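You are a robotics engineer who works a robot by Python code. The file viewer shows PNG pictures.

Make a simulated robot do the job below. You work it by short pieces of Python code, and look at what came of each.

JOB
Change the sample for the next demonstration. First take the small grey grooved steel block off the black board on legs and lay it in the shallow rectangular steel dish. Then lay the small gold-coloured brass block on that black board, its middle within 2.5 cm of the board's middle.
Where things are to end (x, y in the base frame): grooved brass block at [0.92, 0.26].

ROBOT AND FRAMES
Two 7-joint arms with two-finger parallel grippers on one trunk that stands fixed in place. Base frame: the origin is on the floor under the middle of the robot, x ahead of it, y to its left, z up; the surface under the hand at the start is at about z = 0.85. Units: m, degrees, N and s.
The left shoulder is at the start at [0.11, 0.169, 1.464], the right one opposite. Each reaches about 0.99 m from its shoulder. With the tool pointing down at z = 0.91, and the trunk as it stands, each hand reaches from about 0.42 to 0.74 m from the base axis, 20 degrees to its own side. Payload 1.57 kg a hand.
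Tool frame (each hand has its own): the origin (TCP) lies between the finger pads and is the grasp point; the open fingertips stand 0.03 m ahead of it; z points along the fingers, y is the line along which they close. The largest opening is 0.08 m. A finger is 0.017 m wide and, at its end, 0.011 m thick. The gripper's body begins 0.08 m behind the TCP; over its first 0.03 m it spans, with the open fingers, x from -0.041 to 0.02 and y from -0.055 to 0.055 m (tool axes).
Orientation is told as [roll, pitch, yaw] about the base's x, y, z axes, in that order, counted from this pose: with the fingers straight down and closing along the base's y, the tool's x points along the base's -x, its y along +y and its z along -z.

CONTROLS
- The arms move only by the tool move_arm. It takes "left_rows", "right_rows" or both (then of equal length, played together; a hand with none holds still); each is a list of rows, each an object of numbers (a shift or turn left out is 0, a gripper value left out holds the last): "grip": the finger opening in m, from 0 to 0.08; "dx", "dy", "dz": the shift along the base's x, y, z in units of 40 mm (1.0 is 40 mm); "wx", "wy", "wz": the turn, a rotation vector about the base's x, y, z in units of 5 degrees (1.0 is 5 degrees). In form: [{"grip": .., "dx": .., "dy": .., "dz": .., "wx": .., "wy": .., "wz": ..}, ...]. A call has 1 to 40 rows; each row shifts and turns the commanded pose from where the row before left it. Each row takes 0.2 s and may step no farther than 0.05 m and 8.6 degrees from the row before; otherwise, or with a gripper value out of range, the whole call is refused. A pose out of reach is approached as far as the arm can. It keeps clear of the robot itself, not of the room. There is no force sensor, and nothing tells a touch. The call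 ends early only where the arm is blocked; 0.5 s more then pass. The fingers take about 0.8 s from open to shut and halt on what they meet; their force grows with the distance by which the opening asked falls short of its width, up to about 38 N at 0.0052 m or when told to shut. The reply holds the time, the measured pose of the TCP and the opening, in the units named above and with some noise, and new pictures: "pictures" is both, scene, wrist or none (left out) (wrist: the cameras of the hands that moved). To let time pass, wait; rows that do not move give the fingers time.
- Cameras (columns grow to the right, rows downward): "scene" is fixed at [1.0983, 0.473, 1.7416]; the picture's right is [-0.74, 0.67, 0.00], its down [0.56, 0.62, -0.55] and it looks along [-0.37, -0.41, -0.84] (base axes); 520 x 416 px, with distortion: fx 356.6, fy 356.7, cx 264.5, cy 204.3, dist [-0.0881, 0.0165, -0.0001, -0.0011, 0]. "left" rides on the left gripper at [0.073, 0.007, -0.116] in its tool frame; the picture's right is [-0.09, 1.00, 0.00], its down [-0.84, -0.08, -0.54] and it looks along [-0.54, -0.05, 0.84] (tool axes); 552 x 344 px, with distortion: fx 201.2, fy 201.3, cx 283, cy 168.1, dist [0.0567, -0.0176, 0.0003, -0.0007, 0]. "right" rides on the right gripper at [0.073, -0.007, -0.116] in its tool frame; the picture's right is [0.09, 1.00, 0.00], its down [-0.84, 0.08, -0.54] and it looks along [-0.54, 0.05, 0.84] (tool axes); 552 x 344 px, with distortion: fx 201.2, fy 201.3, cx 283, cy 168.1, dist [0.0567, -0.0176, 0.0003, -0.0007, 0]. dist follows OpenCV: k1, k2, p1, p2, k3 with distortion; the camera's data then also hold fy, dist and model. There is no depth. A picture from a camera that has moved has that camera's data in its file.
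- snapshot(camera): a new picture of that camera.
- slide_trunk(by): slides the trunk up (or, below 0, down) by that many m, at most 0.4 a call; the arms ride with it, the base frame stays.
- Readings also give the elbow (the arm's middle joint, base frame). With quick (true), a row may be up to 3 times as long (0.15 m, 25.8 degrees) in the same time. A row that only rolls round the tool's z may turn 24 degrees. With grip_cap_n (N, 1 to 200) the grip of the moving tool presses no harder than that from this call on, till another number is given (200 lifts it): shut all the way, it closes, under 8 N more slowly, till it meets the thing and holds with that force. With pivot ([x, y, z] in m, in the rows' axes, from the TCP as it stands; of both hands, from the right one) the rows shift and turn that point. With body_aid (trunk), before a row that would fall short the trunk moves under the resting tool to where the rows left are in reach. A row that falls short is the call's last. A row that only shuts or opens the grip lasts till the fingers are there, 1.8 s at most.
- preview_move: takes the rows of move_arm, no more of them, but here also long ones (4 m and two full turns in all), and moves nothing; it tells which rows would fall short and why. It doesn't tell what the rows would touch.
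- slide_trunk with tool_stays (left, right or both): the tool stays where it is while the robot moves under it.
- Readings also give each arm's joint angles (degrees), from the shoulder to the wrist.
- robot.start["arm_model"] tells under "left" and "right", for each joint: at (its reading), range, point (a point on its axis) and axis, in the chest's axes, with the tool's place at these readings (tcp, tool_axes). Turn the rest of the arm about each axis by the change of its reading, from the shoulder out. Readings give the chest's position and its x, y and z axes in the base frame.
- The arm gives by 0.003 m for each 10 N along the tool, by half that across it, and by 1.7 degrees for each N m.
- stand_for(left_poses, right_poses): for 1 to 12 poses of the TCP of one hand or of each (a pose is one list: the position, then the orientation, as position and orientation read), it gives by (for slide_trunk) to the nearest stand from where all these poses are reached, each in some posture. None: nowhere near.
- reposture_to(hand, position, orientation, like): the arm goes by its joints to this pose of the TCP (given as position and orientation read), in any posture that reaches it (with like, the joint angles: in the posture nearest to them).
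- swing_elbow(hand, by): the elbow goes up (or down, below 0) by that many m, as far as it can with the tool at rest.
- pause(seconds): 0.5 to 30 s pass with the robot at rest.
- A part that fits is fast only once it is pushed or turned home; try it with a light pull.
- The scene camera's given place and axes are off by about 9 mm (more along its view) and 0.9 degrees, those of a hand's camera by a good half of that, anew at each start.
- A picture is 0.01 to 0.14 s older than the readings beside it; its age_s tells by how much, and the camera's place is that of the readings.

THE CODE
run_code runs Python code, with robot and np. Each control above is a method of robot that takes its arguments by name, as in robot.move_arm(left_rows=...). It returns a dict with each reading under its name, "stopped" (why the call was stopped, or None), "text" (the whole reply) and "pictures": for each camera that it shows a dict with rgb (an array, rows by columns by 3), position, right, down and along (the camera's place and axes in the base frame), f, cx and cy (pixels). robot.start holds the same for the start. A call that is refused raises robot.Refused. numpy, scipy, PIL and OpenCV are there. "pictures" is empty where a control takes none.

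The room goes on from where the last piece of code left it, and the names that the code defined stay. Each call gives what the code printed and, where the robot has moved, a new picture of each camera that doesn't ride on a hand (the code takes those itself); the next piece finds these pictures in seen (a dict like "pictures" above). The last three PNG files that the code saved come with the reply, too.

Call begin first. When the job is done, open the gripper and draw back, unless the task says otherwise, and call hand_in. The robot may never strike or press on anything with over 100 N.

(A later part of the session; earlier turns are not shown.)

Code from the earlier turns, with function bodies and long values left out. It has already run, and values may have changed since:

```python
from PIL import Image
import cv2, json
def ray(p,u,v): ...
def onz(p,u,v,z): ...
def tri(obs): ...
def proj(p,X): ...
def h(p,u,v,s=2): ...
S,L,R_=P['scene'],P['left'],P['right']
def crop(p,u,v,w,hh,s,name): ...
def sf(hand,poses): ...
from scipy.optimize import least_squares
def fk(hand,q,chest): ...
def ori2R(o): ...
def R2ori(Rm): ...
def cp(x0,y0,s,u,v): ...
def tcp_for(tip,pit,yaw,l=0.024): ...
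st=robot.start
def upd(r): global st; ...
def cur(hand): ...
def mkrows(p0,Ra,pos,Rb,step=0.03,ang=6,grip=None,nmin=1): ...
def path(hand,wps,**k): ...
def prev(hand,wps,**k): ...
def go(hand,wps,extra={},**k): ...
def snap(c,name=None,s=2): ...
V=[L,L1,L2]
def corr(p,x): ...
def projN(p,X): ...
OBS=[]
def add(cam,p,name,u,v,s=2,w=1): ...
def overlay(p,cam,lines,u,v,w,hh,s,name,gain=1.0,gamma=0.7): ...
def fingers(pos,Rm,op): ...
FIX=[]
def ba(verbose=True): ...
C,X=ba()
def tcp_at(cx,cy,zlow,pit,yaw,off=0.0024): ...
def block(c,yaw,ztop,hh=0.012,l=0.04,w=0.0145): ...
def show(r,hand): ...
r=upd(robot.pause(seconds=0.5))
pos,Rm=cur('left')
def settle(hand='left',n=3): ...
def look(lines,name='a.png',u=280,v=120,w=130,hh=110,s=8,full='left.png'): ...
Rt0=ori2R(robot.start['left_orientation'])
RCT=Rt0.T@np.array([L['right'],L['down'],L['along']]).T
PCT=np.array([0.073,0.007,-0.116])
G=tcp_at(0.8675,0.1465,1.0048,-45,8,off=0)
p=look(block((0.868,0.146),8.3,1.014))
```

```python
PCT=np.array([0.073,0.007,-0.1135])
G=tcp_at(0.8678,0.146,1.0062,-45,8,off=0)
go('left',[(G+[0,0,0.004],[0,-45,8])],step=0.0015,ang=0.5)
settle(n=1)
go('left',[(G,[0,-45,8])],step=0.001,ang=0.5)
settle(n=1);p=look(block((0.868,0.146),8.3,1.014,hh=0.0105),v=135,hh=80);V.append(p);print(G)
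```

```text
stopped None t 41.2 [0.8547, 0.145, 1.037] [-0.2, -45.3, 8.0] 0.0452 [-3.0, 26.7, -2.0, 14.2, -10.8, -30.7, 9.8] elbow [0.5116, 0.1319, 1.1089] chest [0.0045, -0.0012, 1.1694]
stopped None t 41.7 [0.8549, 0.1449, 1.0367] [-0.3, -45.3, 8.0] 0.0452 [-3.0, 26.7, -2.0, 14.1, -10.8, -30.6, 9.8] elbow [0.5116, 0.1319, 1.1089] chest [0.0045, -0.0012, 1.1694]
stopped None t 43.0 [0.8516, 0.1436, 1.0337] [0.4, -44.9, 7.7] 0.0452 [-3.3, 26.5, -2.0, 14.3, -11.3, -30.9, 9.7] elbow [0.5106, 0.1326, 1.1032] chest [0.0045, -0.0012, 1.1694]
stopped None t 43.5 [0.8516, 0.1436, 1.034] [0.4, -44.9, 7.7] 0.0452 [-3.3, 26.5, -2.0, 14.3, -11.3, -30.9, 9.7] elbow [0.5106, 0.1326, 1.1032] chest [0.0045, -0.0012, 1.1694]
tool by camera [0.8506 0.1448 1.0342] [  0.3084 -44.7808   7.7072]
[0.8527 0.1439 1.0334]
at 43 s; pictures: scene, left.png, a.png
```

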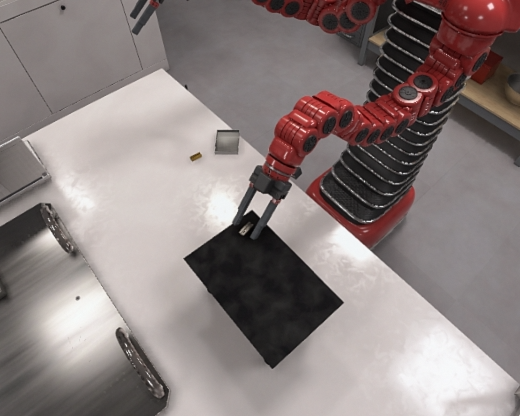

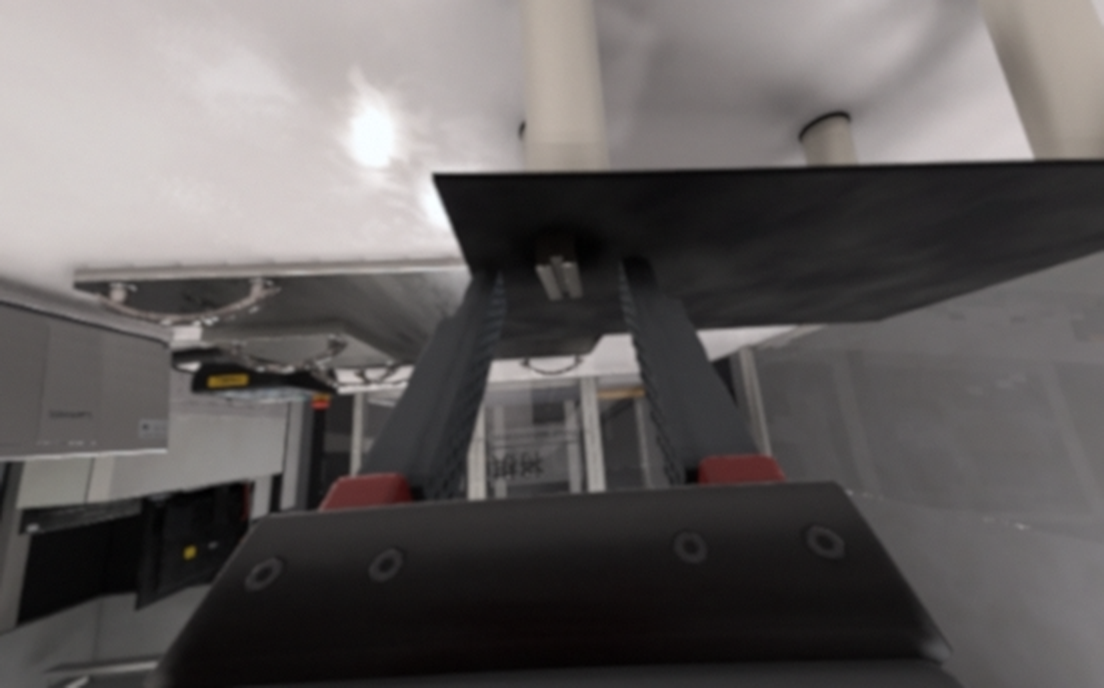

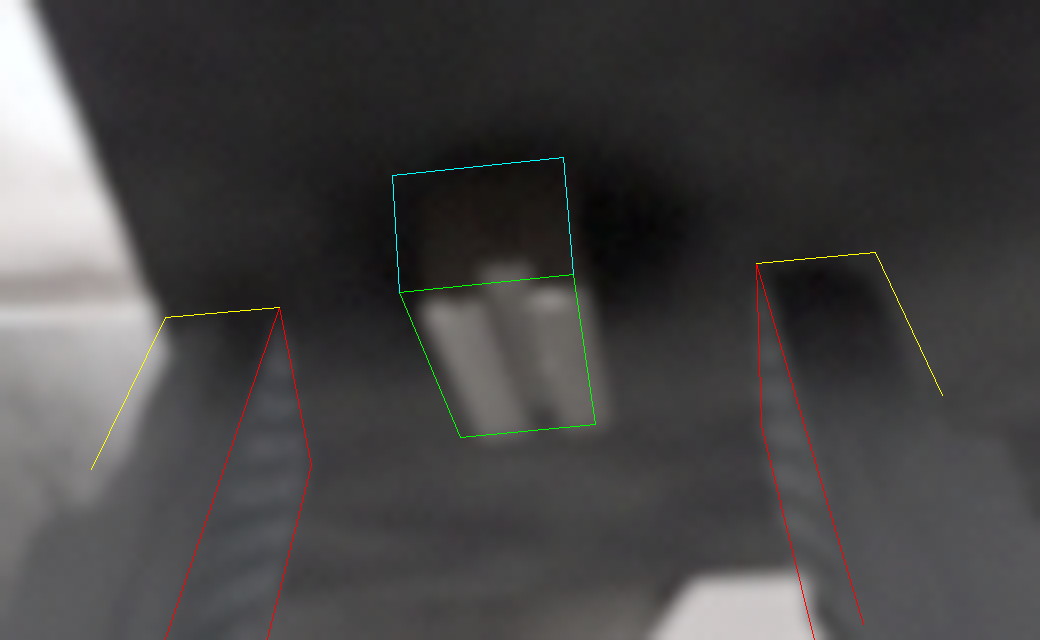

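```python
r=upd(robot.move_arm(left_rows=[{'grip':0.028},{'grip':0.022}],grip_cap_n=20));show(r,'left')
r=upd(robot.move_arm(left_rows=[{'grip':0.0},{},{}]));show(r,'left')
settle(n=1);p=look([],v=135,hh=80)
GREY_Z=st['left_position'][2]
```

```text
stopped None t 44.9 [0.8511, 0.1447, 1.0338] [0.4, -44.8, 7.5] 0.0221 [-3.3, 26.5, -2.0, 14.4, -11.4, -30.9, 9.6] elbow [0.5106, 0.1326, 1.1032] chest [0.0045, -0.0012, 1.1694]
stopped None t 46.0 [0.8512, 0.1442, 1.0336] [0.5, -44.8, 7.6] 0.0129 [-3.4, 26.5, -2.0, 14.4, -11.4, -30.9, 9.6] elbow [0.512, 0.1302, 1.1049] chest [0.0045, -0.0013, 1.1694]
stopped None t 46.5 [0.8511, 0.1442, 1.0336] [0.5, -44.8, 7.6] 0.0129 [-3.4, 26.5, -2.0, 14.4, -11.4, -30.9, 9.6] elbow [0.5114, 0.131, 1.1039] chest [0.0044, -0.0013, 1.1694]
tool by camera [0.8501 0.1448 1.0341] [  0.4445 -44.7869   7.6184]
at 47 s; pictures: scene, left.png, a.png
```

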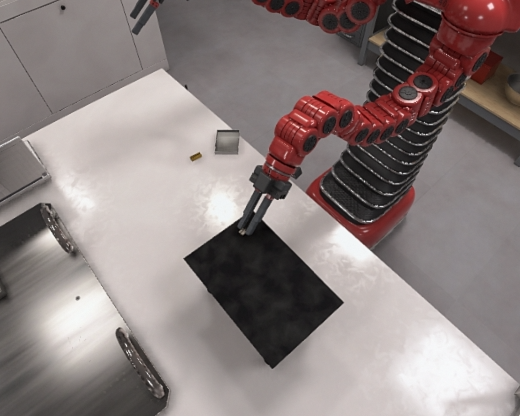

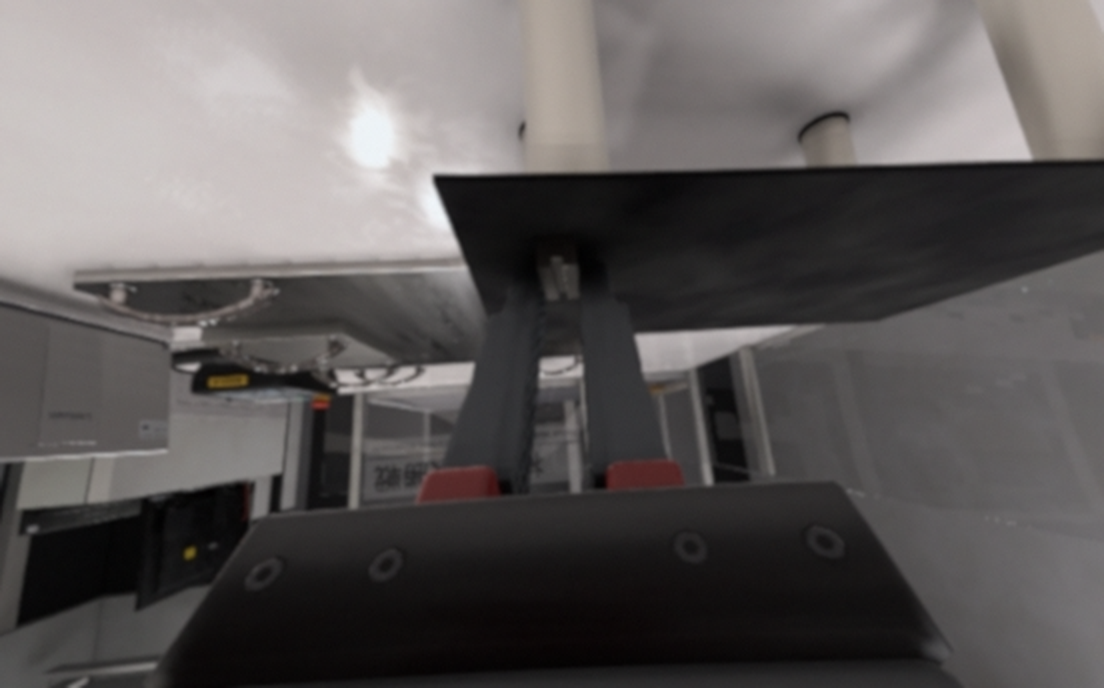

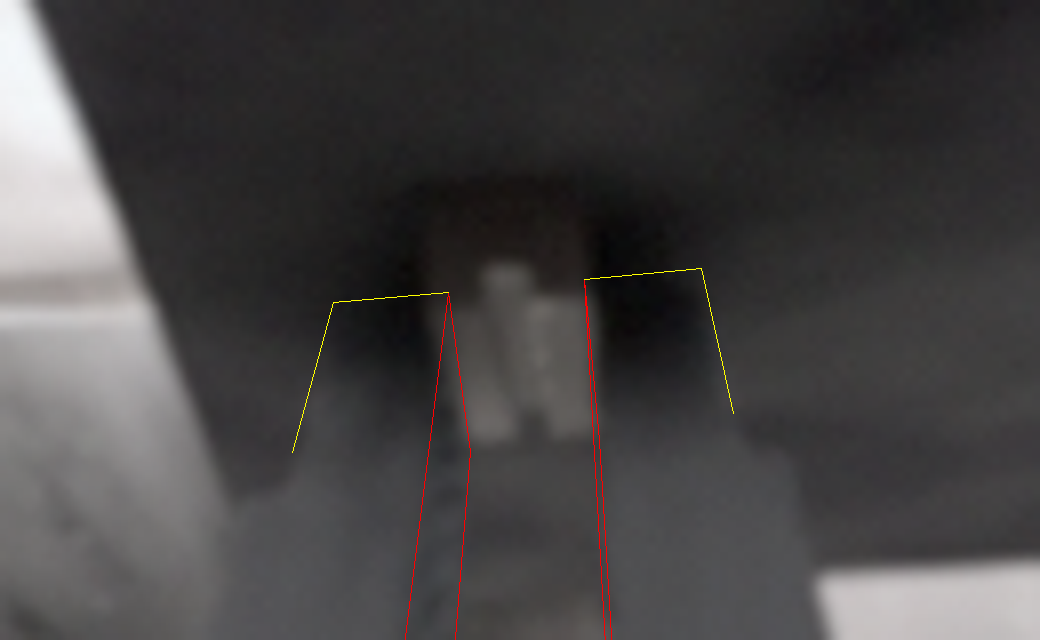

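```python
pos,Rm=cur('left')
go('left',[(pos+[0,0,0.012],[0,-45,8])],step=0.002,ang=0.5)
go('left',[(pos+[-0.005,0,0.05],[0,-45,8])],step=0.003,ang=0.5)
settle(n=1);pg=look([],v=135,hh=80)
```

```text
stopped None t 48.2 [0.8526, 0.1428, 1.0453] [0.1, -45.1, 7.9] 0.0129 [-3.2, 27.0, -2.0, 14.1, -11.1, -31.0, 9.7] elbow [0.5094, 0.1304, 1.1124] chest [0.0046, -0.0012, 1.1694]
stopped None t 51.2 [0.847, 0.1442, 1.0812] [0.1, -45.1, 7.9] 0.0129 [-3.2, 28.6, -2.0, 13.9, -11.0, -32.3, 9.3] elbow [0.5102, 0.1301, 1.1455] chest [0.0046, -0.0012, 1.1694]
stopped None t 51.7 [0.847, 0.1442, 1.0809] [0.1, -45.1, 7.9] 0.0129 [-3.2, 28.5, -2.0, 14.0, -11.1, -32.4, 9.3] elbow [0.5102, 0.1301, 1.1455] chest [0.0046, -0.0012, 1.1694]
tool by camera [0.8447 0.1441 1.0826] [  0.1727 -44.952    7.7757]
at 52 s; pictures: scene, left.png, a.png
```

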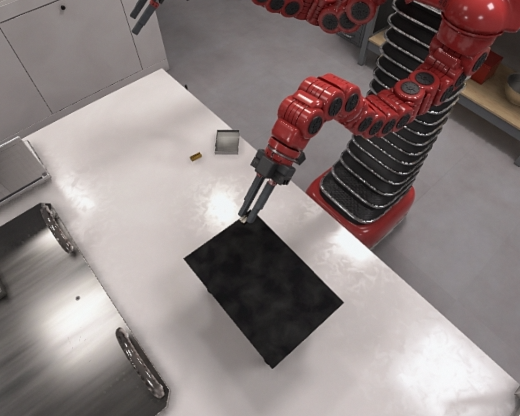

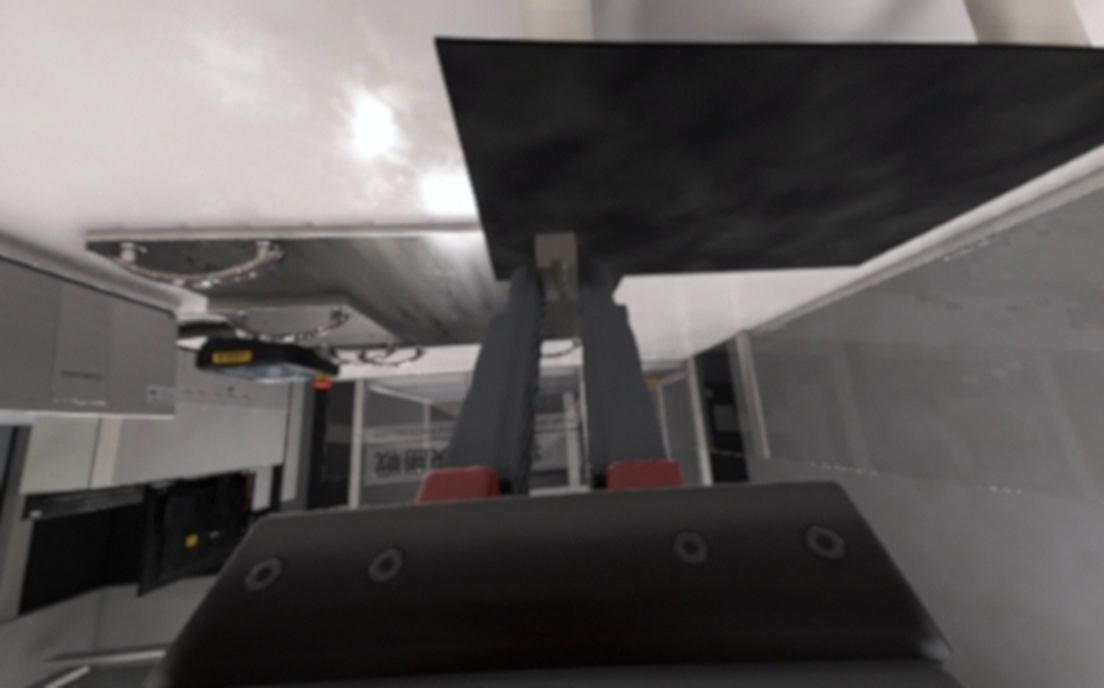

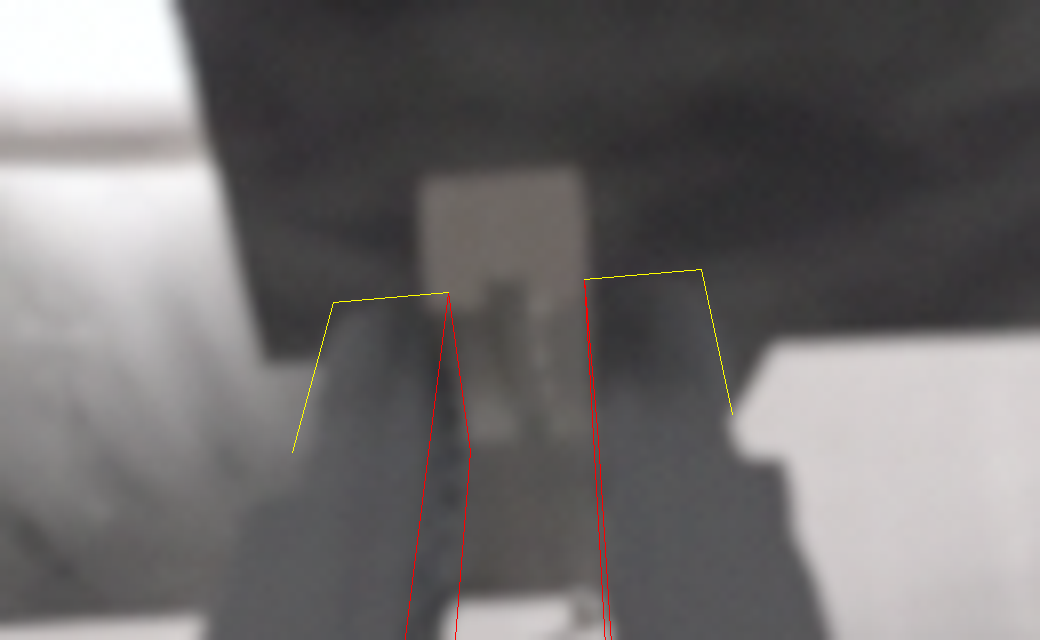

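```python
D=np.mean([X[k] for k in('d1','d2','d3','d4')],0);e=X['d2']+X['d3']-X['d1']-X['d4'];print(D,np.degrees(np.arctan2(e[1],e[0])),np.linalg.norm(e)/2,np.linalg.norm(X['d3']+X['d4']-X['d1']-X['d2'])/2)
T=tcp_at(D[0],D[1],0.848,-45,-42,off=0);print(T)
w=[([0.78,0.03,1.08],[0,-45,-8]),([0.70,-0.10,1.02],[0,-45,-28]),(T+[0,0,0.08],[0,-45,-42]),(T,[0,-45,-42])]
prev('left',w,step=0.02,ang=3)
```

```text
[ 0.6548 -0.2202  0.8544] -41.90364737433864 0.07366815422502407 0.09900786944185785
[ 0.6435 -0.21    0.8752]
every row is in reach
at 52 s; pictures: scene
```

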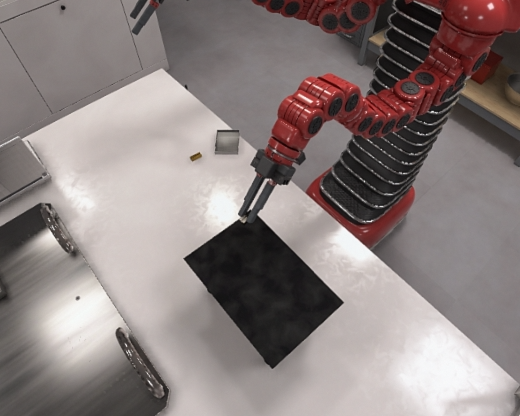

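```python
W=[]
go('left',[([0.78,0.03,1.08],[0,-45,-8])],step=0.005,ang=0.8)
go('left',[([0.69,-0.09,1.02],[0,-45,-28])],step=0.005,ang=0.8)
settle(n=1);W.append(snap('left','w0.png'))
go('left',[([0.615,-0.185,0.975],[0,-45,-42])],step=0.005,ang=0.8)
settle(n=1);W.append(snap('left','w1.png'))
```

```text
stopped None t 57.6 [0.7771, 0.0321, 1.084] [-0.5, -44.7, -7.4] 0.0128 [-6.9, 24.9, -6.6, 21.1, -11.6, -38.1, 1.4] elbow [0.4793, 0.0766, 1.1148] chest [0.0044, -0.0015, 1.1694]
stopped None t 64.5 [0.6903, -0.0911, 1.0192] [0.0, -45.2, -27.8] 0.0128 [-14.6, 19.6, -12.5, 26.5, -17.2, -39.9, -11.8] elbow [0.419, 0.0109, 1.0412] chest [0.0025, -0.0022, 1.1584]
stopped None t 65.0 [0.6903, -0.0912, 1.0192] [0.0, -45.0, -27.9] 0.0128 [-12.9, 19.6, -14.9, 26.3, -20.9, -39.5, -13.4] elbow [0.4159, 0.0053, 1.0404] chest [0.0025, -0.0021, 1.1584]
stopped None t 70.7 [0.6149, -0.1832, 0.9746] [0.1, -44.9, -42.0] 0.0128 [-17.8, 14.9, -26.3, 27.1, -37.6, -35.7, -28.2] elbow [0.3281, -0.0567, 1.0326] chest [0.002, -0.0034, 1.186]
stopped None t 71.2 [0.6151, -0.1828, 0.9743] [0.0, -44.8, -41.9] 0.0128 [-17.7, 14.9, -26.2, 27.1, -37.6, -35.7, -28.2] elbow [0.3303, -0.0546, 1.0299] chest [0.0021, -0.0033, 1.186]
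at 71 s; pictures: scene, w0.png, w1.png
```

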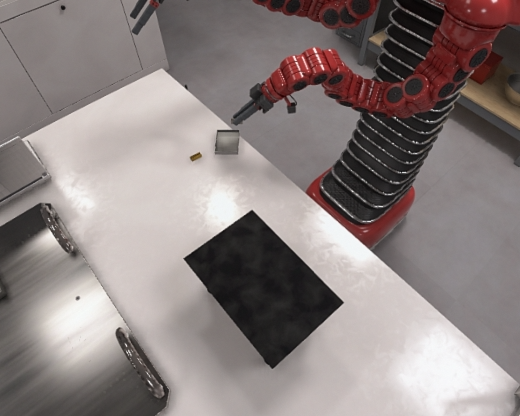

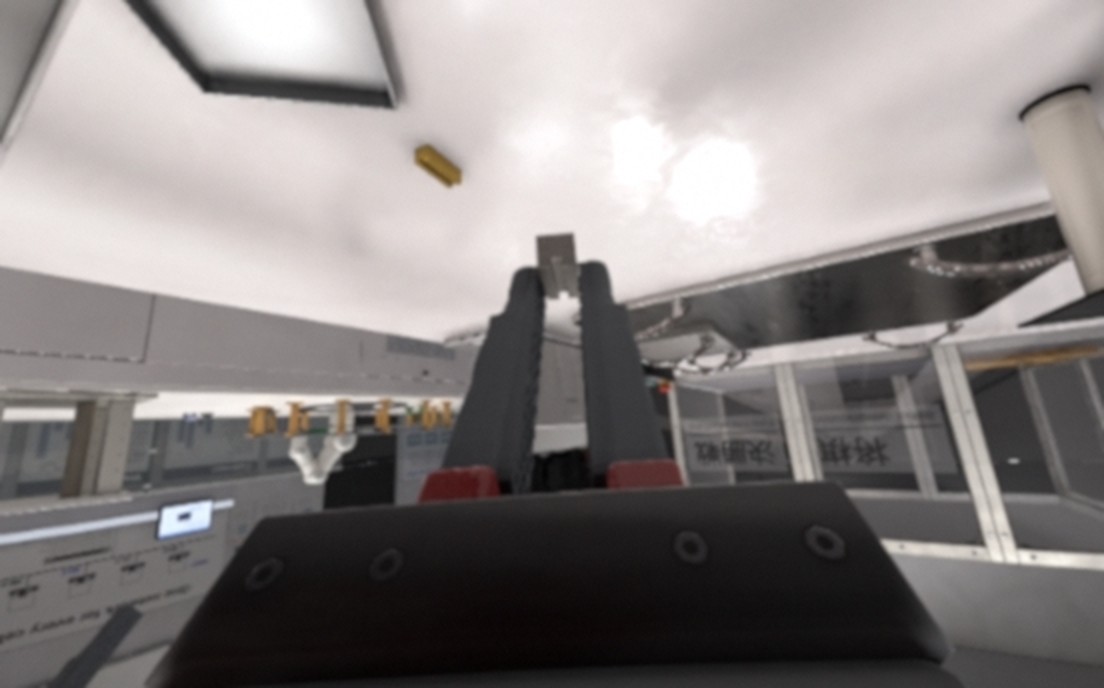

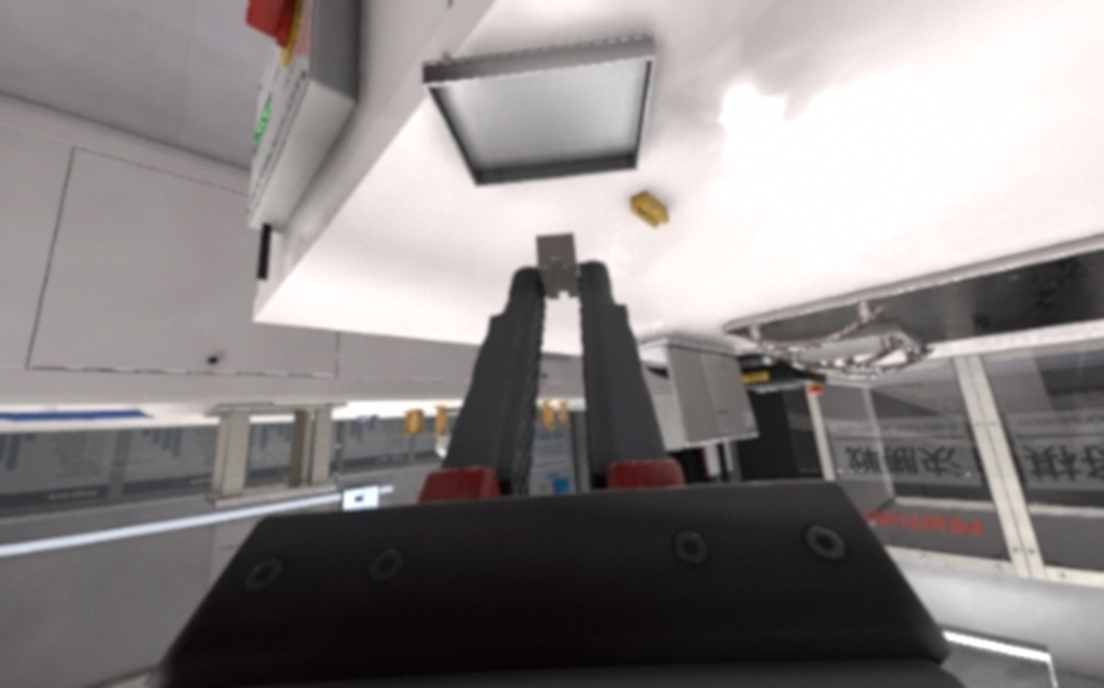

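```python
go('left',[([0.630,-0.198,0.925],[0,-45,-42])],step=0.003,ang=0.8)
settle(n=1);W.append(snap('left'))
dl=[([X['d1'],X['d2'],X['d3'],X['d4'],X['d1']],'red')]
overlay(W[0],'L',dl,150,50,190,100,6,'a.png',gamma=1)
overlay(W[1],'L',dl,275,60,150,120,8,'b.png',gamma=1)
overlay(W[2],'L',dl,280,105,170,110,7,'c.png',gamma=1)
```

```text
stopped None t 75.1 [0.6309, -0.1984, 0.9272] [0.2, -45.4, -42.1] 0.0128 [-13.7, 13.4, -26.6, 24.6, -33.8, -31.8, -25.9] elbow [0.3313, -0.05, 1.0012] chest [0.0022, -0.0033, 1.186]
stopped None t 75.6 [0.6305, -0.1985, 0.9271] [0.1, -45.2, -42.0] 0.0128 [-13.7, 13.4, -26.6, 24.6, -33.8, -31.8, -25.9] elbow [0.3313, -0.05, 1.0012] chest [0.0022, -0.0033, 1.186]
at 76 s; pictures: scene, a.png, b.png, c.png
```

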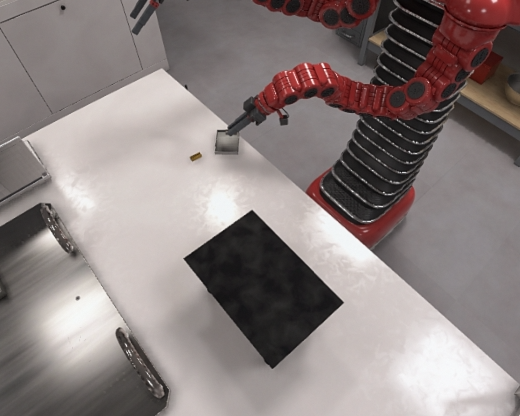

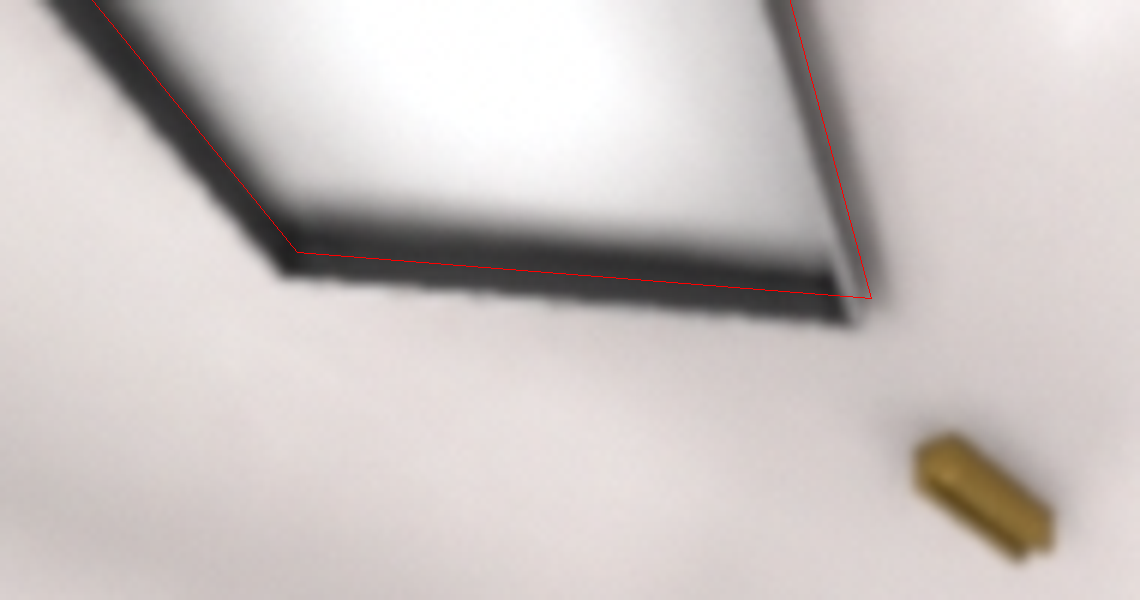

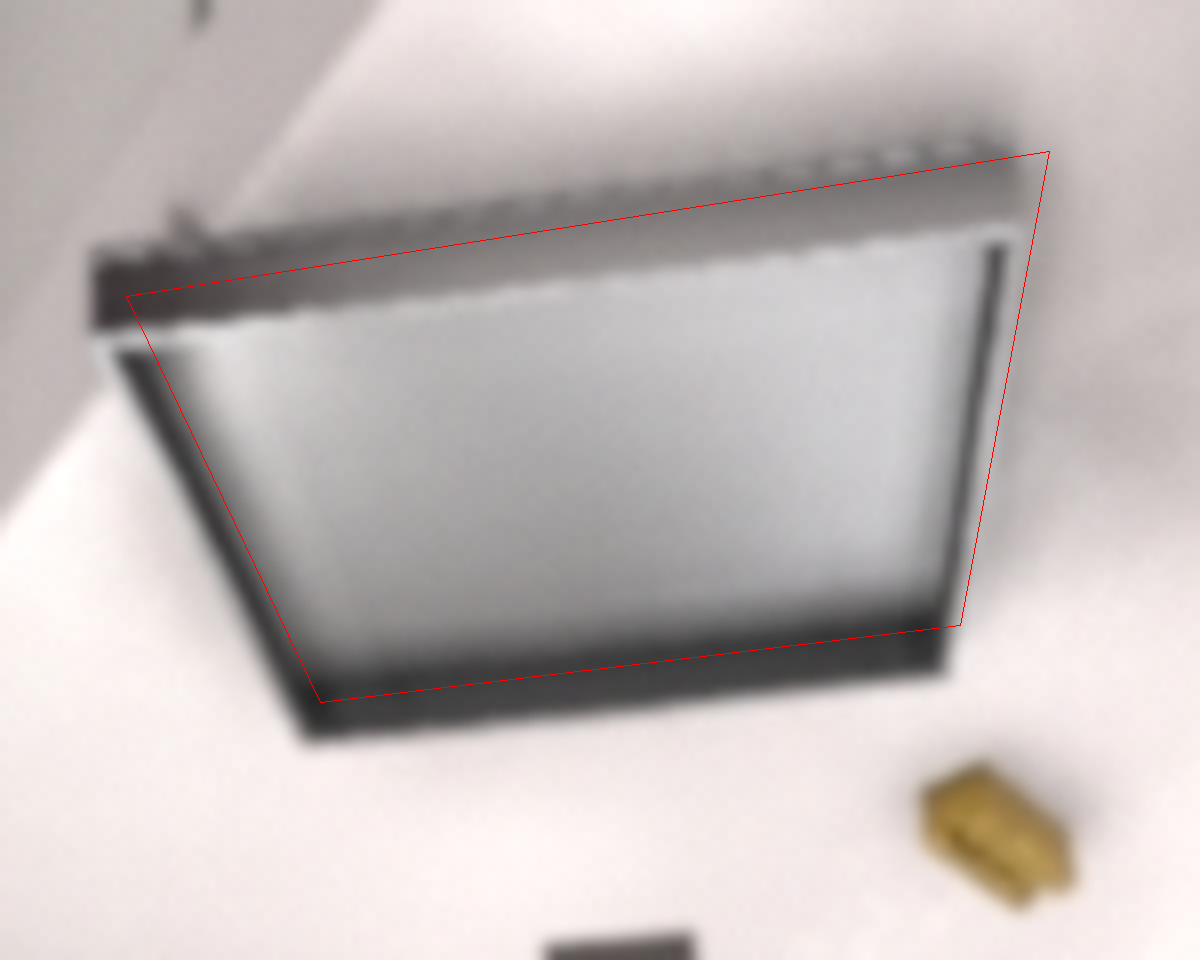

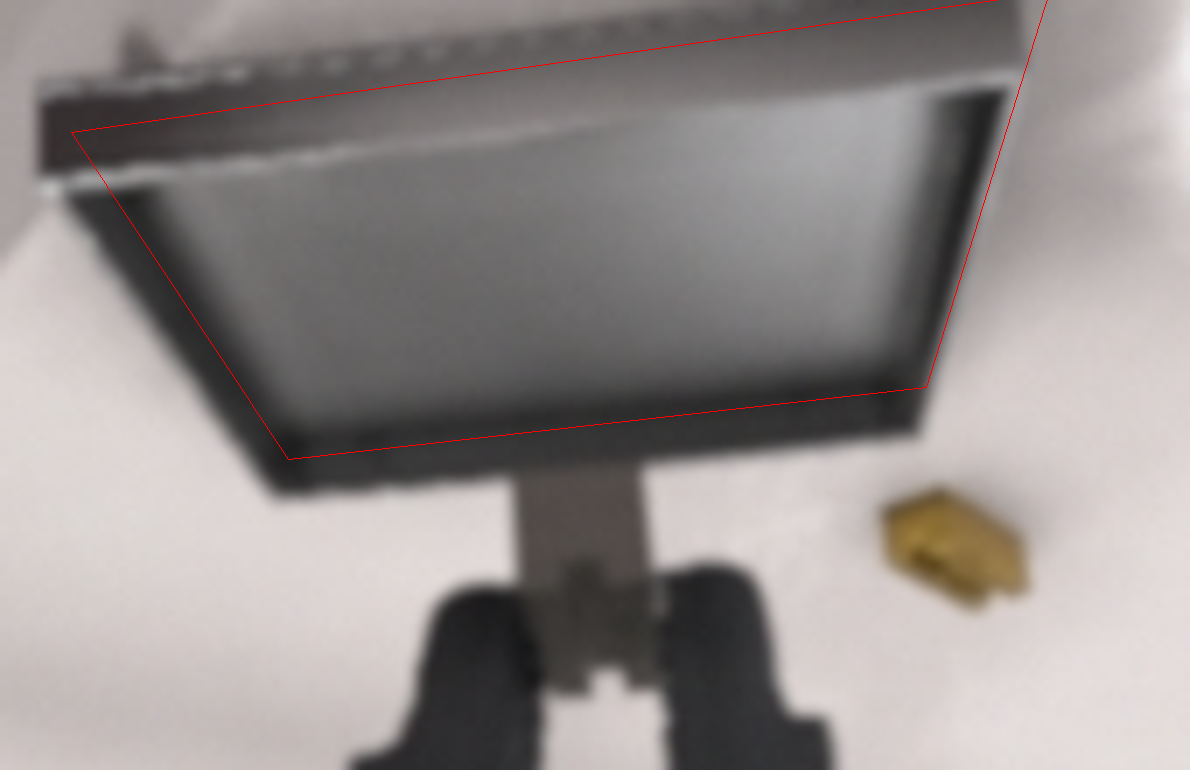

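```python
OBS=[o for o in OBS if o[2]!='b']
def addc(cam,p,org,d,w=1):
    for n,q in d.items(): OBS.append((cam,p,n,*cp(*org,*q),w))
addc('L',W[0],(55,0,6),dict(d2=(280,278),d3=(856,328),bNPb=(955,432),bNMb=(915,450),bNMt=(916,488),bFMt=(1018,563),bFPt=(1054,548),bFPb=(1055,515)))
addc('L',W[1],(200,0,8),dict(d1=(90,337),d2=(301,746),d3=(950,677),d4=(1020,222),e1=(92,247),e4=(1012,132),bNPb=(984,762),bNMb=(920,795),bNMt=(923,845),bFMt=(1022,912),bFPt=(1078,885),bFPb=(1068,835)))
addc('L',W[2],(195,50,7),dict(d1=(38,180),d2=(272,502),d3=(921,436),d4=(1022,68),e1=(38,76),bNPb=(941,486),bNMb=(881,512),bNMt=(886,562),bFMt=(975,612),bFPt=(1030,590),bFPb=(1022,543)))
addc('R',R_,(240,40,8),dict(bFMt=(378,854),bFPt=(428,864),bNMb=(410,720),bNPb=(458,728)))
def model(x):
    X={}
    dx,dy,dyaw,da,db,zr,zt,bx,by,byaw,bl,bw,bh=x[:13]
    f=np.array([np.cos(dyaw),np.sin(dyaw),0]);s=np.array([-f[1],f[0],0])
    for n,(a,b) in {'1':(-1,-1),'2':(1,-1),'3':(1,1),'4':(-1,1)}.items():
        X['d'+n]=np.array([dx,dy,zr])+f*a*da/2+s*b*db/2;X['e'+n]=X['d'+n]+[0,0,zt-zr]
    f=np.array([np.cos(byaw),np.sin(byaw),0]);s=np.array([-f[1],f[0],0])
    for A,a in(('N',-1),('F',1)):
        for B,b in(('M',-1),('P',1)):
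            for Z,z in(('b',0),('t',1)): X['b'+A+B+Z]=np.array([bx,by,zt+z*bh])+f*a*bl/2+s*b*bw/2
    for i,n in enumerate(['c1','c2','c3','c4','g']): X[n]=x[13+3*i:16+3*i]
    return X
def ba2():
    global C,X,M
    pics=list({id(o[1]):o[1] for o in OBS if o[0]!='S'}.values());idx={id(p):i for i,p in enumerate(pics)}
    def f(x,res=False):
        C=dict(L=x[:6],R=x[6:12],S=x[12:18]);X=model(x[18:46]);E=x[46:].reshape(-1,3);r=[]
        cache={}
        def cam_(cam,p):
            if id(p) not in cache:
                q=corr(p,C[cam])
                if id(p) in idx: q['position']=q['position']+E[idx[id(p)]]
                cache[id(p)]=q
            return cache[id(p)]
        for cam,p,n,u,v,w in OBS: r+=list((projN(cam_(cam,p),X[n])[0]-[u,v])*w/0.6)
        for cam,p,Xw,u,v in FIX: r+=list((projN(corr(p,C[cam]),Xw)[0]-[u,v])/1.0)
        r+=list(x[:6]/([.003]*3+[.006]*3))+list(x[6:12]/([.003]*3+[.006]*3))+list(x[12:18]/([.006]*3+[.01]*3))
        zs=[X[c][2] for c in('c1','c2','c3','c4')];r+=list((zs-np.mean(zs))/.002)
        r+=list(E.ravel()/0.001)+[(x[28]-.04)/.001,(x[29]-.014)/.001,(x[30]-.012)/.001]
        return np.array(r)
    x0=np.r_[C['L'],C['R'],C['S'],.655,-.22,np.radians(-42),.073,.098,.86,.848,.77,-.236,-.1,.04,.014,.012,np.ravel([X[n] for n in['c1','c2','c3','c4','g']]),np.zeros(3*len(pics))]
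    s=least_squares(f,x0,loss='soft_l1',x_scale=0.001);x=s.x
    C=dict(L=x[:6],R=x[6:12],S=x[12:18]);X=model(x[18:46]);M=x[18:31]
    sd=np.sqrt(np.diag(np.linalg.inv(s.jac.T@s.jac)))
    print(C)
    for n,v,e in zip('dx,dy,dyaw,da,db,zr,zt,bx,by,byaw,bl,bw,bh'.split(','),M,sd[18:31]): print(n,round(np.degrees(v) if 'yaw' in n else v,4),round(e,4))
    print({n:X[n] for n in['c1','c2','c3','c4','g']})
    rr=f(x)[:2*len(OBS)].reshape(-1,2)*.6;print('rms',np.sqrt((rr**2).mean()),'big',[(o[0],o[2],np.round(e,1)) for o,e in zip(OBS,rr) if np.abs(e).max()>1.2])
ba2()
```

```text
{'L': array([ 0.0029,  0.0056,  0.0029,  0.004 , -0.0078,  0.0017]), 'R': array([-0.0005, -0.0038, -0.0043,  0.0115, -0.0006,  0.0004]), 'S': array([-0.0015,  0.0066,  0.0076, -0.0037, -0.004 , -0.0061])}
dx 0.651 0.0012
dy -0.2204 0.0012
dyaw -41.6085 0.0045
da 0.074 0.0007
db 0.0981 0.0008
zr 0.8616 0.0014
zt 0.8504 0.0014
bx 0.767 0.0017
by -0.2367 0.0013
byaw -6.7314 0.0149
bl 0.0356 0.0007
bw 0.0126 0.0005
bh 0.0106 0.0005
{'c1': array([0.8194, 0.1094, 1.0012]), 'c2': array([1.0166, 0.1065, 1.0008]), 'c3': array([0.824 , 0.4092, 1.    ]), 'c4': array([1.0212, 0.4059, 0.9998]), 'g': array([0.868 , 0.2081, 1.0139])}
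rms 0.3801851109370936 big [('L', 'd1', array([ 0.1, -1.5])), ('L', 'd4', array([-2. ,  0.4]))]
at 76 s; pictures: none, as the robot has not moved
```

```python
T=tcp_at(0.651,-0.2205,0.85,-45,-42,off=0);T[2]=0.8836;print(T)
go('left',[([T[0],T[1],0.915],[0,-45,-42])],step=0.002,ang=0.5)
settle(n=1)
go('left',[(T+[0,0,0.006],[0,-45,-42])],step=0.0015,ang=0.5)
settle(n=1)
dl=[([X['d1'],X['d2'],X['d3'],X['d4'],X['d1']],'red')]
p=look(dl+block((0.651,-0.2205),-42,0.864),u=280,v=130,w=190,hh=90,s=6)
S3=snap('scene');crop(S3,225,135,80,70,12,'b.png')
```

```text
[ 0.6397 -0.2103  0.8836]
stopped None t 78.0 [0.6399, -0.2108, 0.9148] [0.2, -45.1, -42.5] 0.0128 [-10.9, 13.7, -26.7, 22.6, -31.7, -30.3, -23.4] elbow [0.3414, -0.045, 0.9976] chest [0.0021, -0.0033, 1.186]
stopped None t 78.5 [0.64, -0.2107, 0.9148] [0.1, -45.1, -42.4] 0.0128 [-10.9, 13.7, -26.7, 22.6, -31.7, -30.3, -23.5] elbow [0.3414, -0.045, 0.9976] chest [0.0022, -0.0033, 1.186]
stopped None t 82.4 [0.6396, -0.2098, 0.8882] [0.0, -45.0, -41.9] 0.0128 [-10.9, 12.7, -26.3, 22.4, -31.2, -29.0, -23.7] elbow [0.3358, -0.0385, 0.9822] chest [0.0022, -0.0032, 1.186]
stopped None t 82.9 [0.6396, -0.2098, 0.8884] [0.0, -45.2, -41.9] 0.0128 [-10.9, 12.7, -26.3, 22.4, -31.2, -29.0, -23.7] elbow [0.3352, -0.0428, 0.9802] chest [0.0022, -0.0033, 1.186]
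tool by camera [ 0.637  -0.2073  0.8884] [  0.1323 -44.9194 -41.9487]
at 83 s; pictures: scene, left.png, a.png, b.png
```

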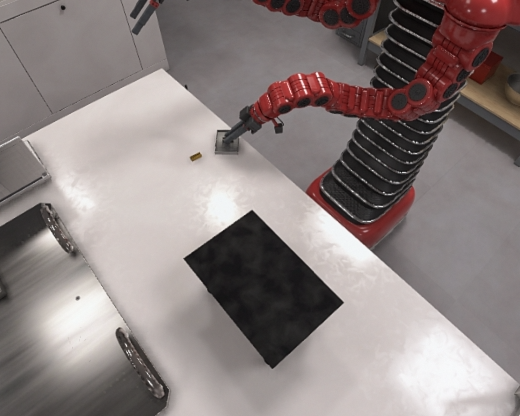

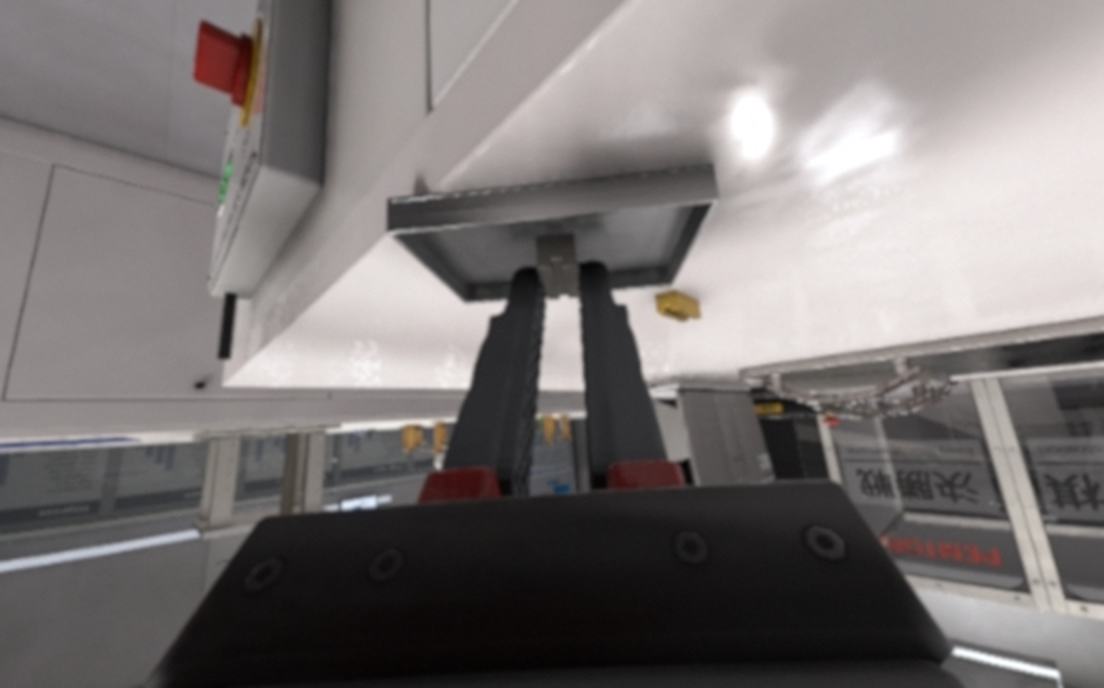

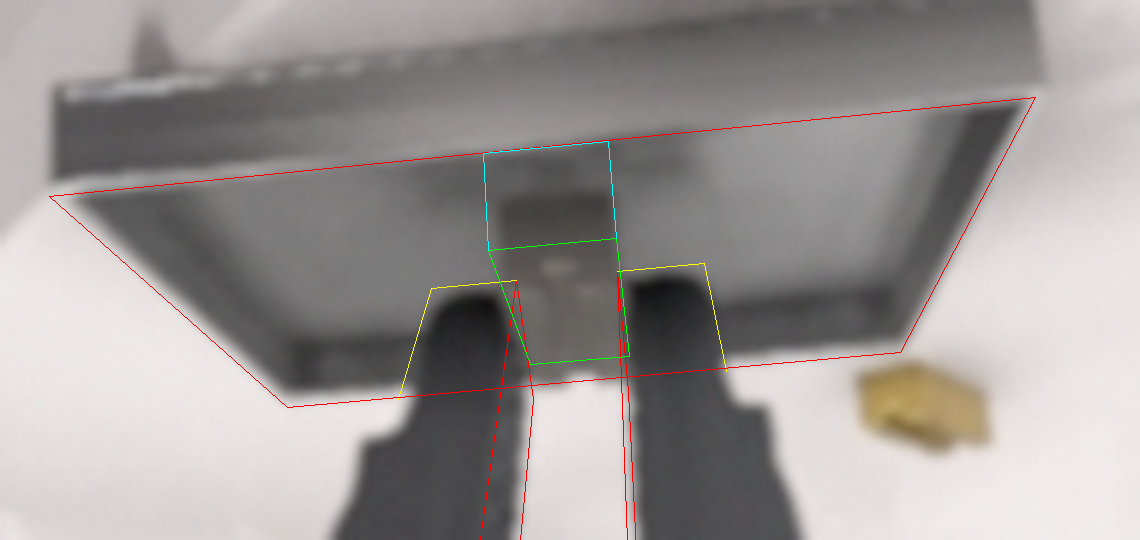

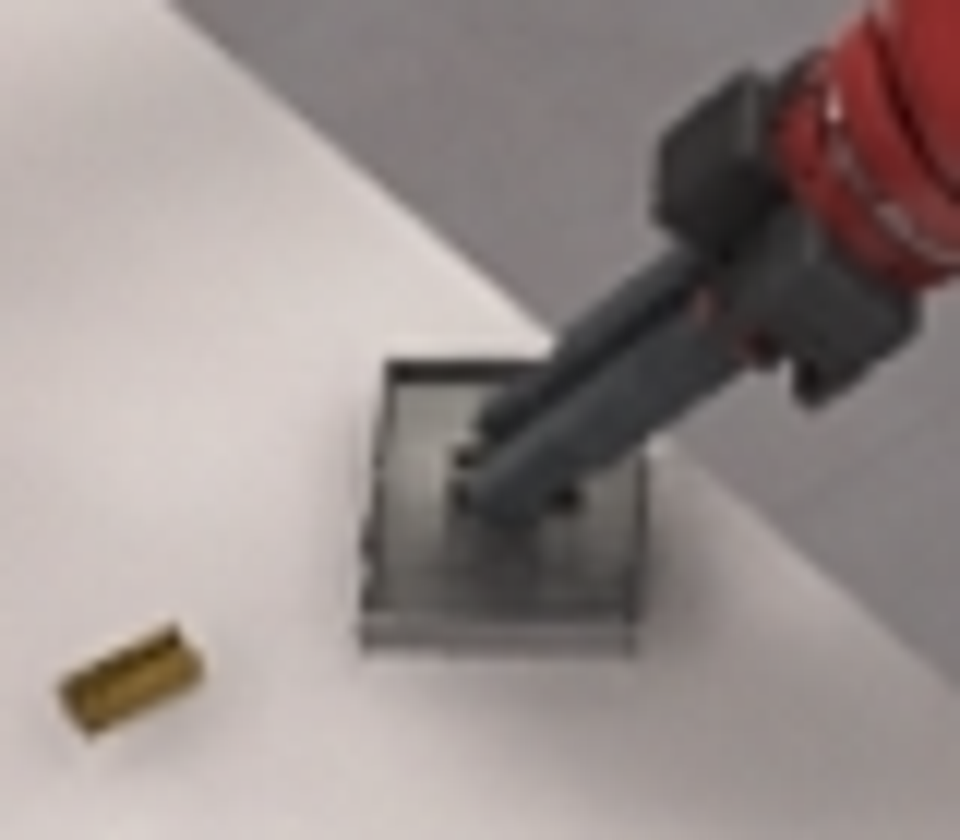

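```python
def nudge(dx=0,dy=0,dz=0,n=3):
    r=upd(robot.move_arm(left_rows=[dict(dx=dx/n/.04,dy=dy/n/.04,dz=dz/n/.04)]*n));return settle(n=1)
nudge(dz=-0.004,n=4)
p=look(dl,name='a.png',u=280,v=130,w=190,hh=90,s=6,full=None)
nudge(dz=-0.002,n=3)
p=look(dl,name='b.png',u=280,v=130,w=190,hh=90,s=6,full=None)
```

```text
stopped None t 84.4 [0.6394, -0.2093, 0.8861] [0.0, -45.2, -41.9] 0.0128 [-10.8, 12.6, -26.2, 22.3, -31.0, -28.8, -23.7] elbow [0.3331, -0.0416, 0.9793] chest [0.0022, -0.0032, 1.186]
tool by camera [ 0.6386 -0.2086  0.8864] [  0.0235 -44.9442 -42.0124]
stopped None t 85.8 [0.6389, -0.2098, 0.8831] [0.0, -45.2, -41.9] 0.0128 [-10.8, 12.5, -26.2, 22.3, -31.0, -28.7, -23.8] elbow [0.3345, -0.0415, 0.975] chest [0.0022, -0.0033, 1.186]
tool by camera [ 0.6374 -0.2081  0.8844] [  0.0849 -44.9693 -42.0284]
at 86 s; pictures: scene, a.png, b.png
```

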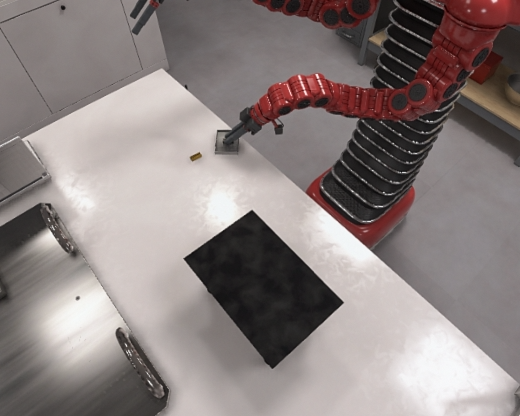

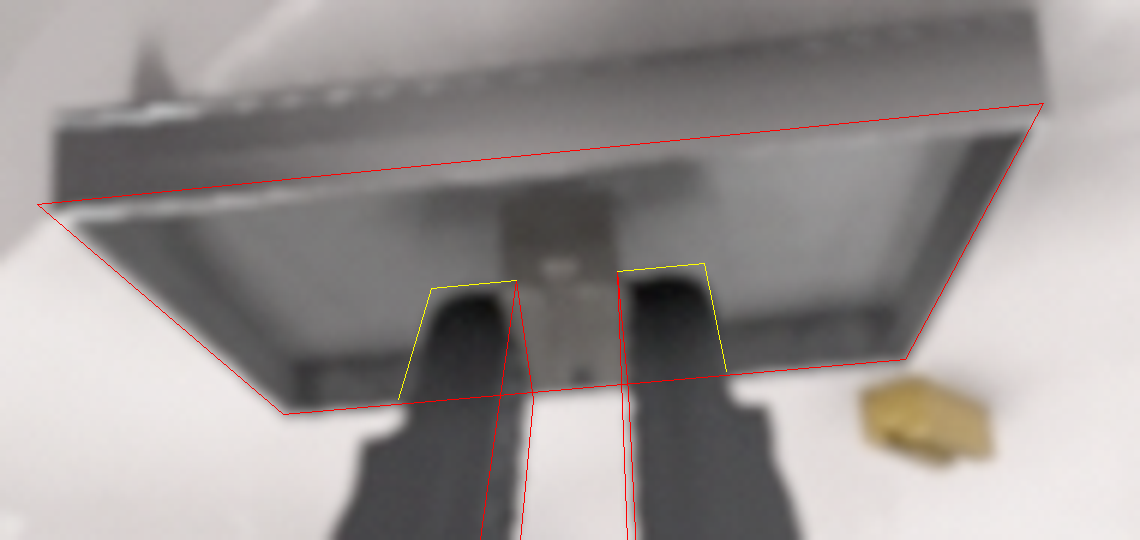

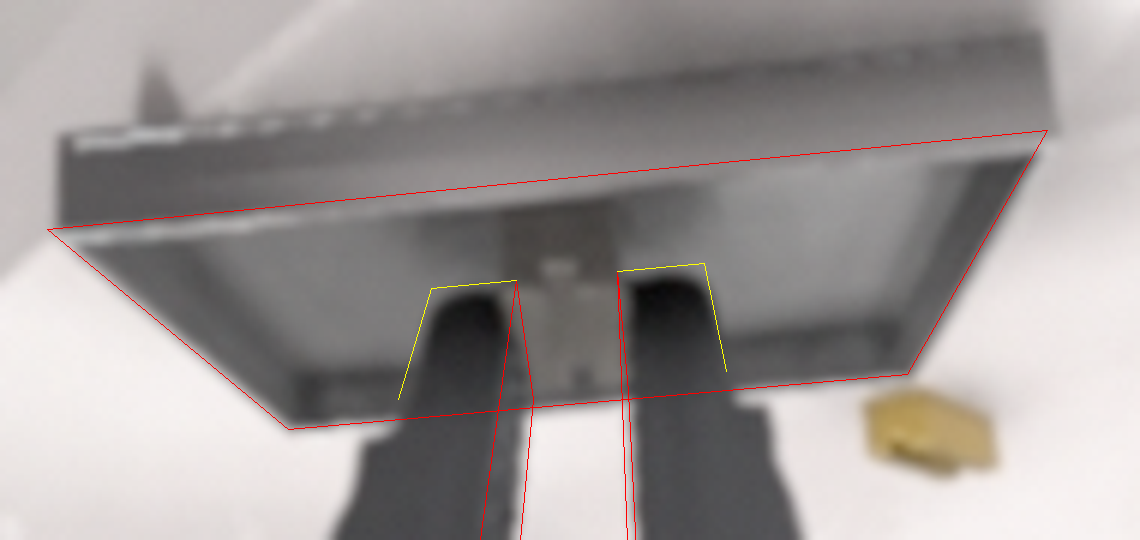

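```python
def shift(pa,pb,box):
    x0,y0,x1,y1=box
    a=cv2.cvtColor(pa['rgb'],cv2.COLOR_RGB2GRAY).astype(np.float32);b=cv2.cvtColor(pb['rgb'],cv2.COLOR_RGB2GRAY).astype(np.float32)
    s=8;A=cv2.resize(a[y0:y1,x0:x1],None,fx=s,fy=s,interpolation=cv2.INTER_CUBIC);B=cv2.resize(b[y0-8:y1+8,x0-8:x1+8],None,fx=s,fy=s,interpolation=cv2.INTER_CUBIC)
    m=cv2.matchTemplate(B,A,cv2.TM_CCOEFF_NORMED);j=np.unravel_index(m.argmax(),m.shape);return (j[1]/s-8,j[0]/s-8,round(float(m.max()),3))
pa=p
nudge(dz=-0.0015,n=3)
p=look(dl,name='b.png',u=280,v=130,w=190,hh=90,s=6,full=None)
print('dish',shift(pa,p,(188,100,230,132)),shift(pa,p,(330,85,368,118)),'block',shift(pa,p,(268,124,290,150)))
```

```text
stopped None t 87.1 [0.6387, -0.2093, 0.8818] [0.0, -45.2, -41.9] 0.0128 [-10.6, 12.5, -26.2, 22.2, -30.8, -28.6, -23.7] elbow [0.3347, -0.0408, 0.9756] chest [0.0022, -0.0033, 1.186]
tool by camera [ 0.6384 -0.2087  0.8832] [ -0.0337 -45.0137 -41.8841]
dish (np.float64(-2.25), np.float64(1.0), 0.991) (np.float64(-1.5), np.float64(0.875), 0.998) block (np.float64(0.0), np.float64(0.0), 0.995)
at 87 s; pictures: scene, b.png
```

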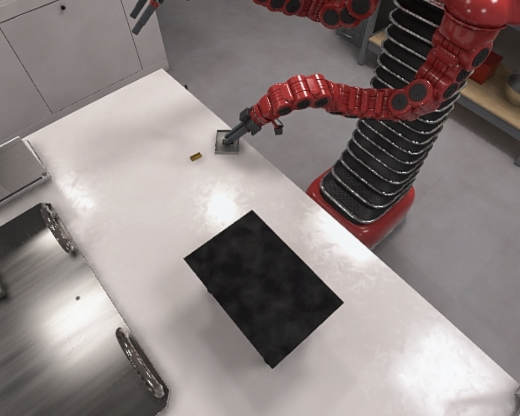

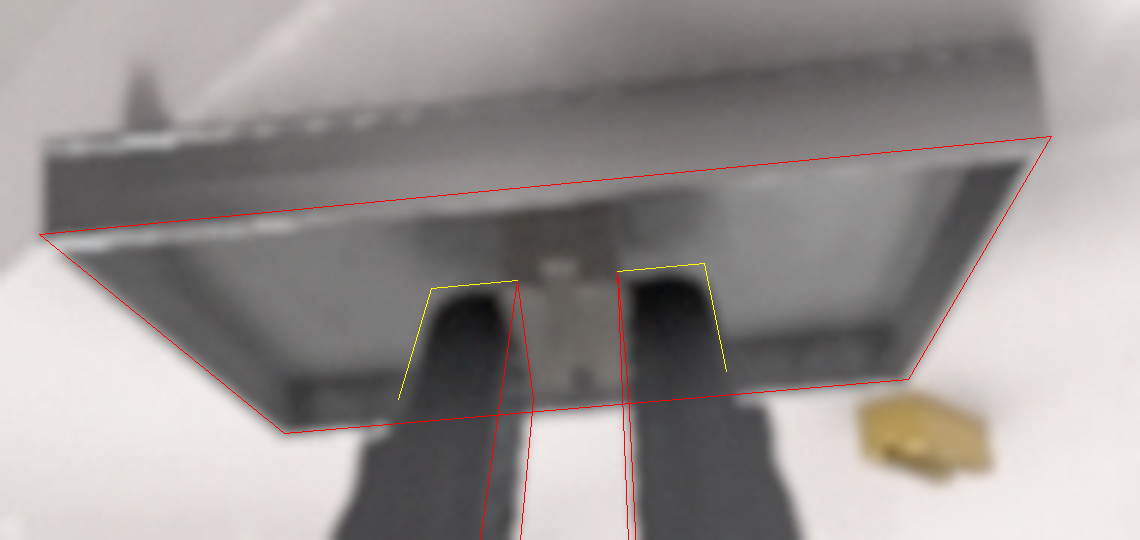

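```python
pa=p
nudge(dz=-0.0012,n=3)
p=look(dl,name='b.png',u=280,v=130,w=190,hh=90,s=6,full=None)
print('dish',shift(pa,p,(188,100,230,132)),shift(pa,p,(330,85,368,118)),'block',shift(pa,p,(268,124,290,150)))
```

```text
stopped None t 88.6 [0.6386, -0.2094, 0.8814] [0.0, -45.2, -41.9] 0.0128 [-10.6, 12.5, -26.1, 22.2, -30.7, -28.6, -23.7] elbow [0.3347, -0.0408, 0.9756] chest [0.0021, -0.0032, 1.1861]
tool by camera [ 0.6389 -0.2083  0.8813] [  0.0367 -44.9614 -41.8468]
dish (np.float64(0.5), np.float64(1.25), 0.985) (np.float64(0.75), np.float64(1.25), 0.996) block (np.float64(0.0), np.float64(0.0), 0.994)
at 89 s; pictures: scene, b.png
```

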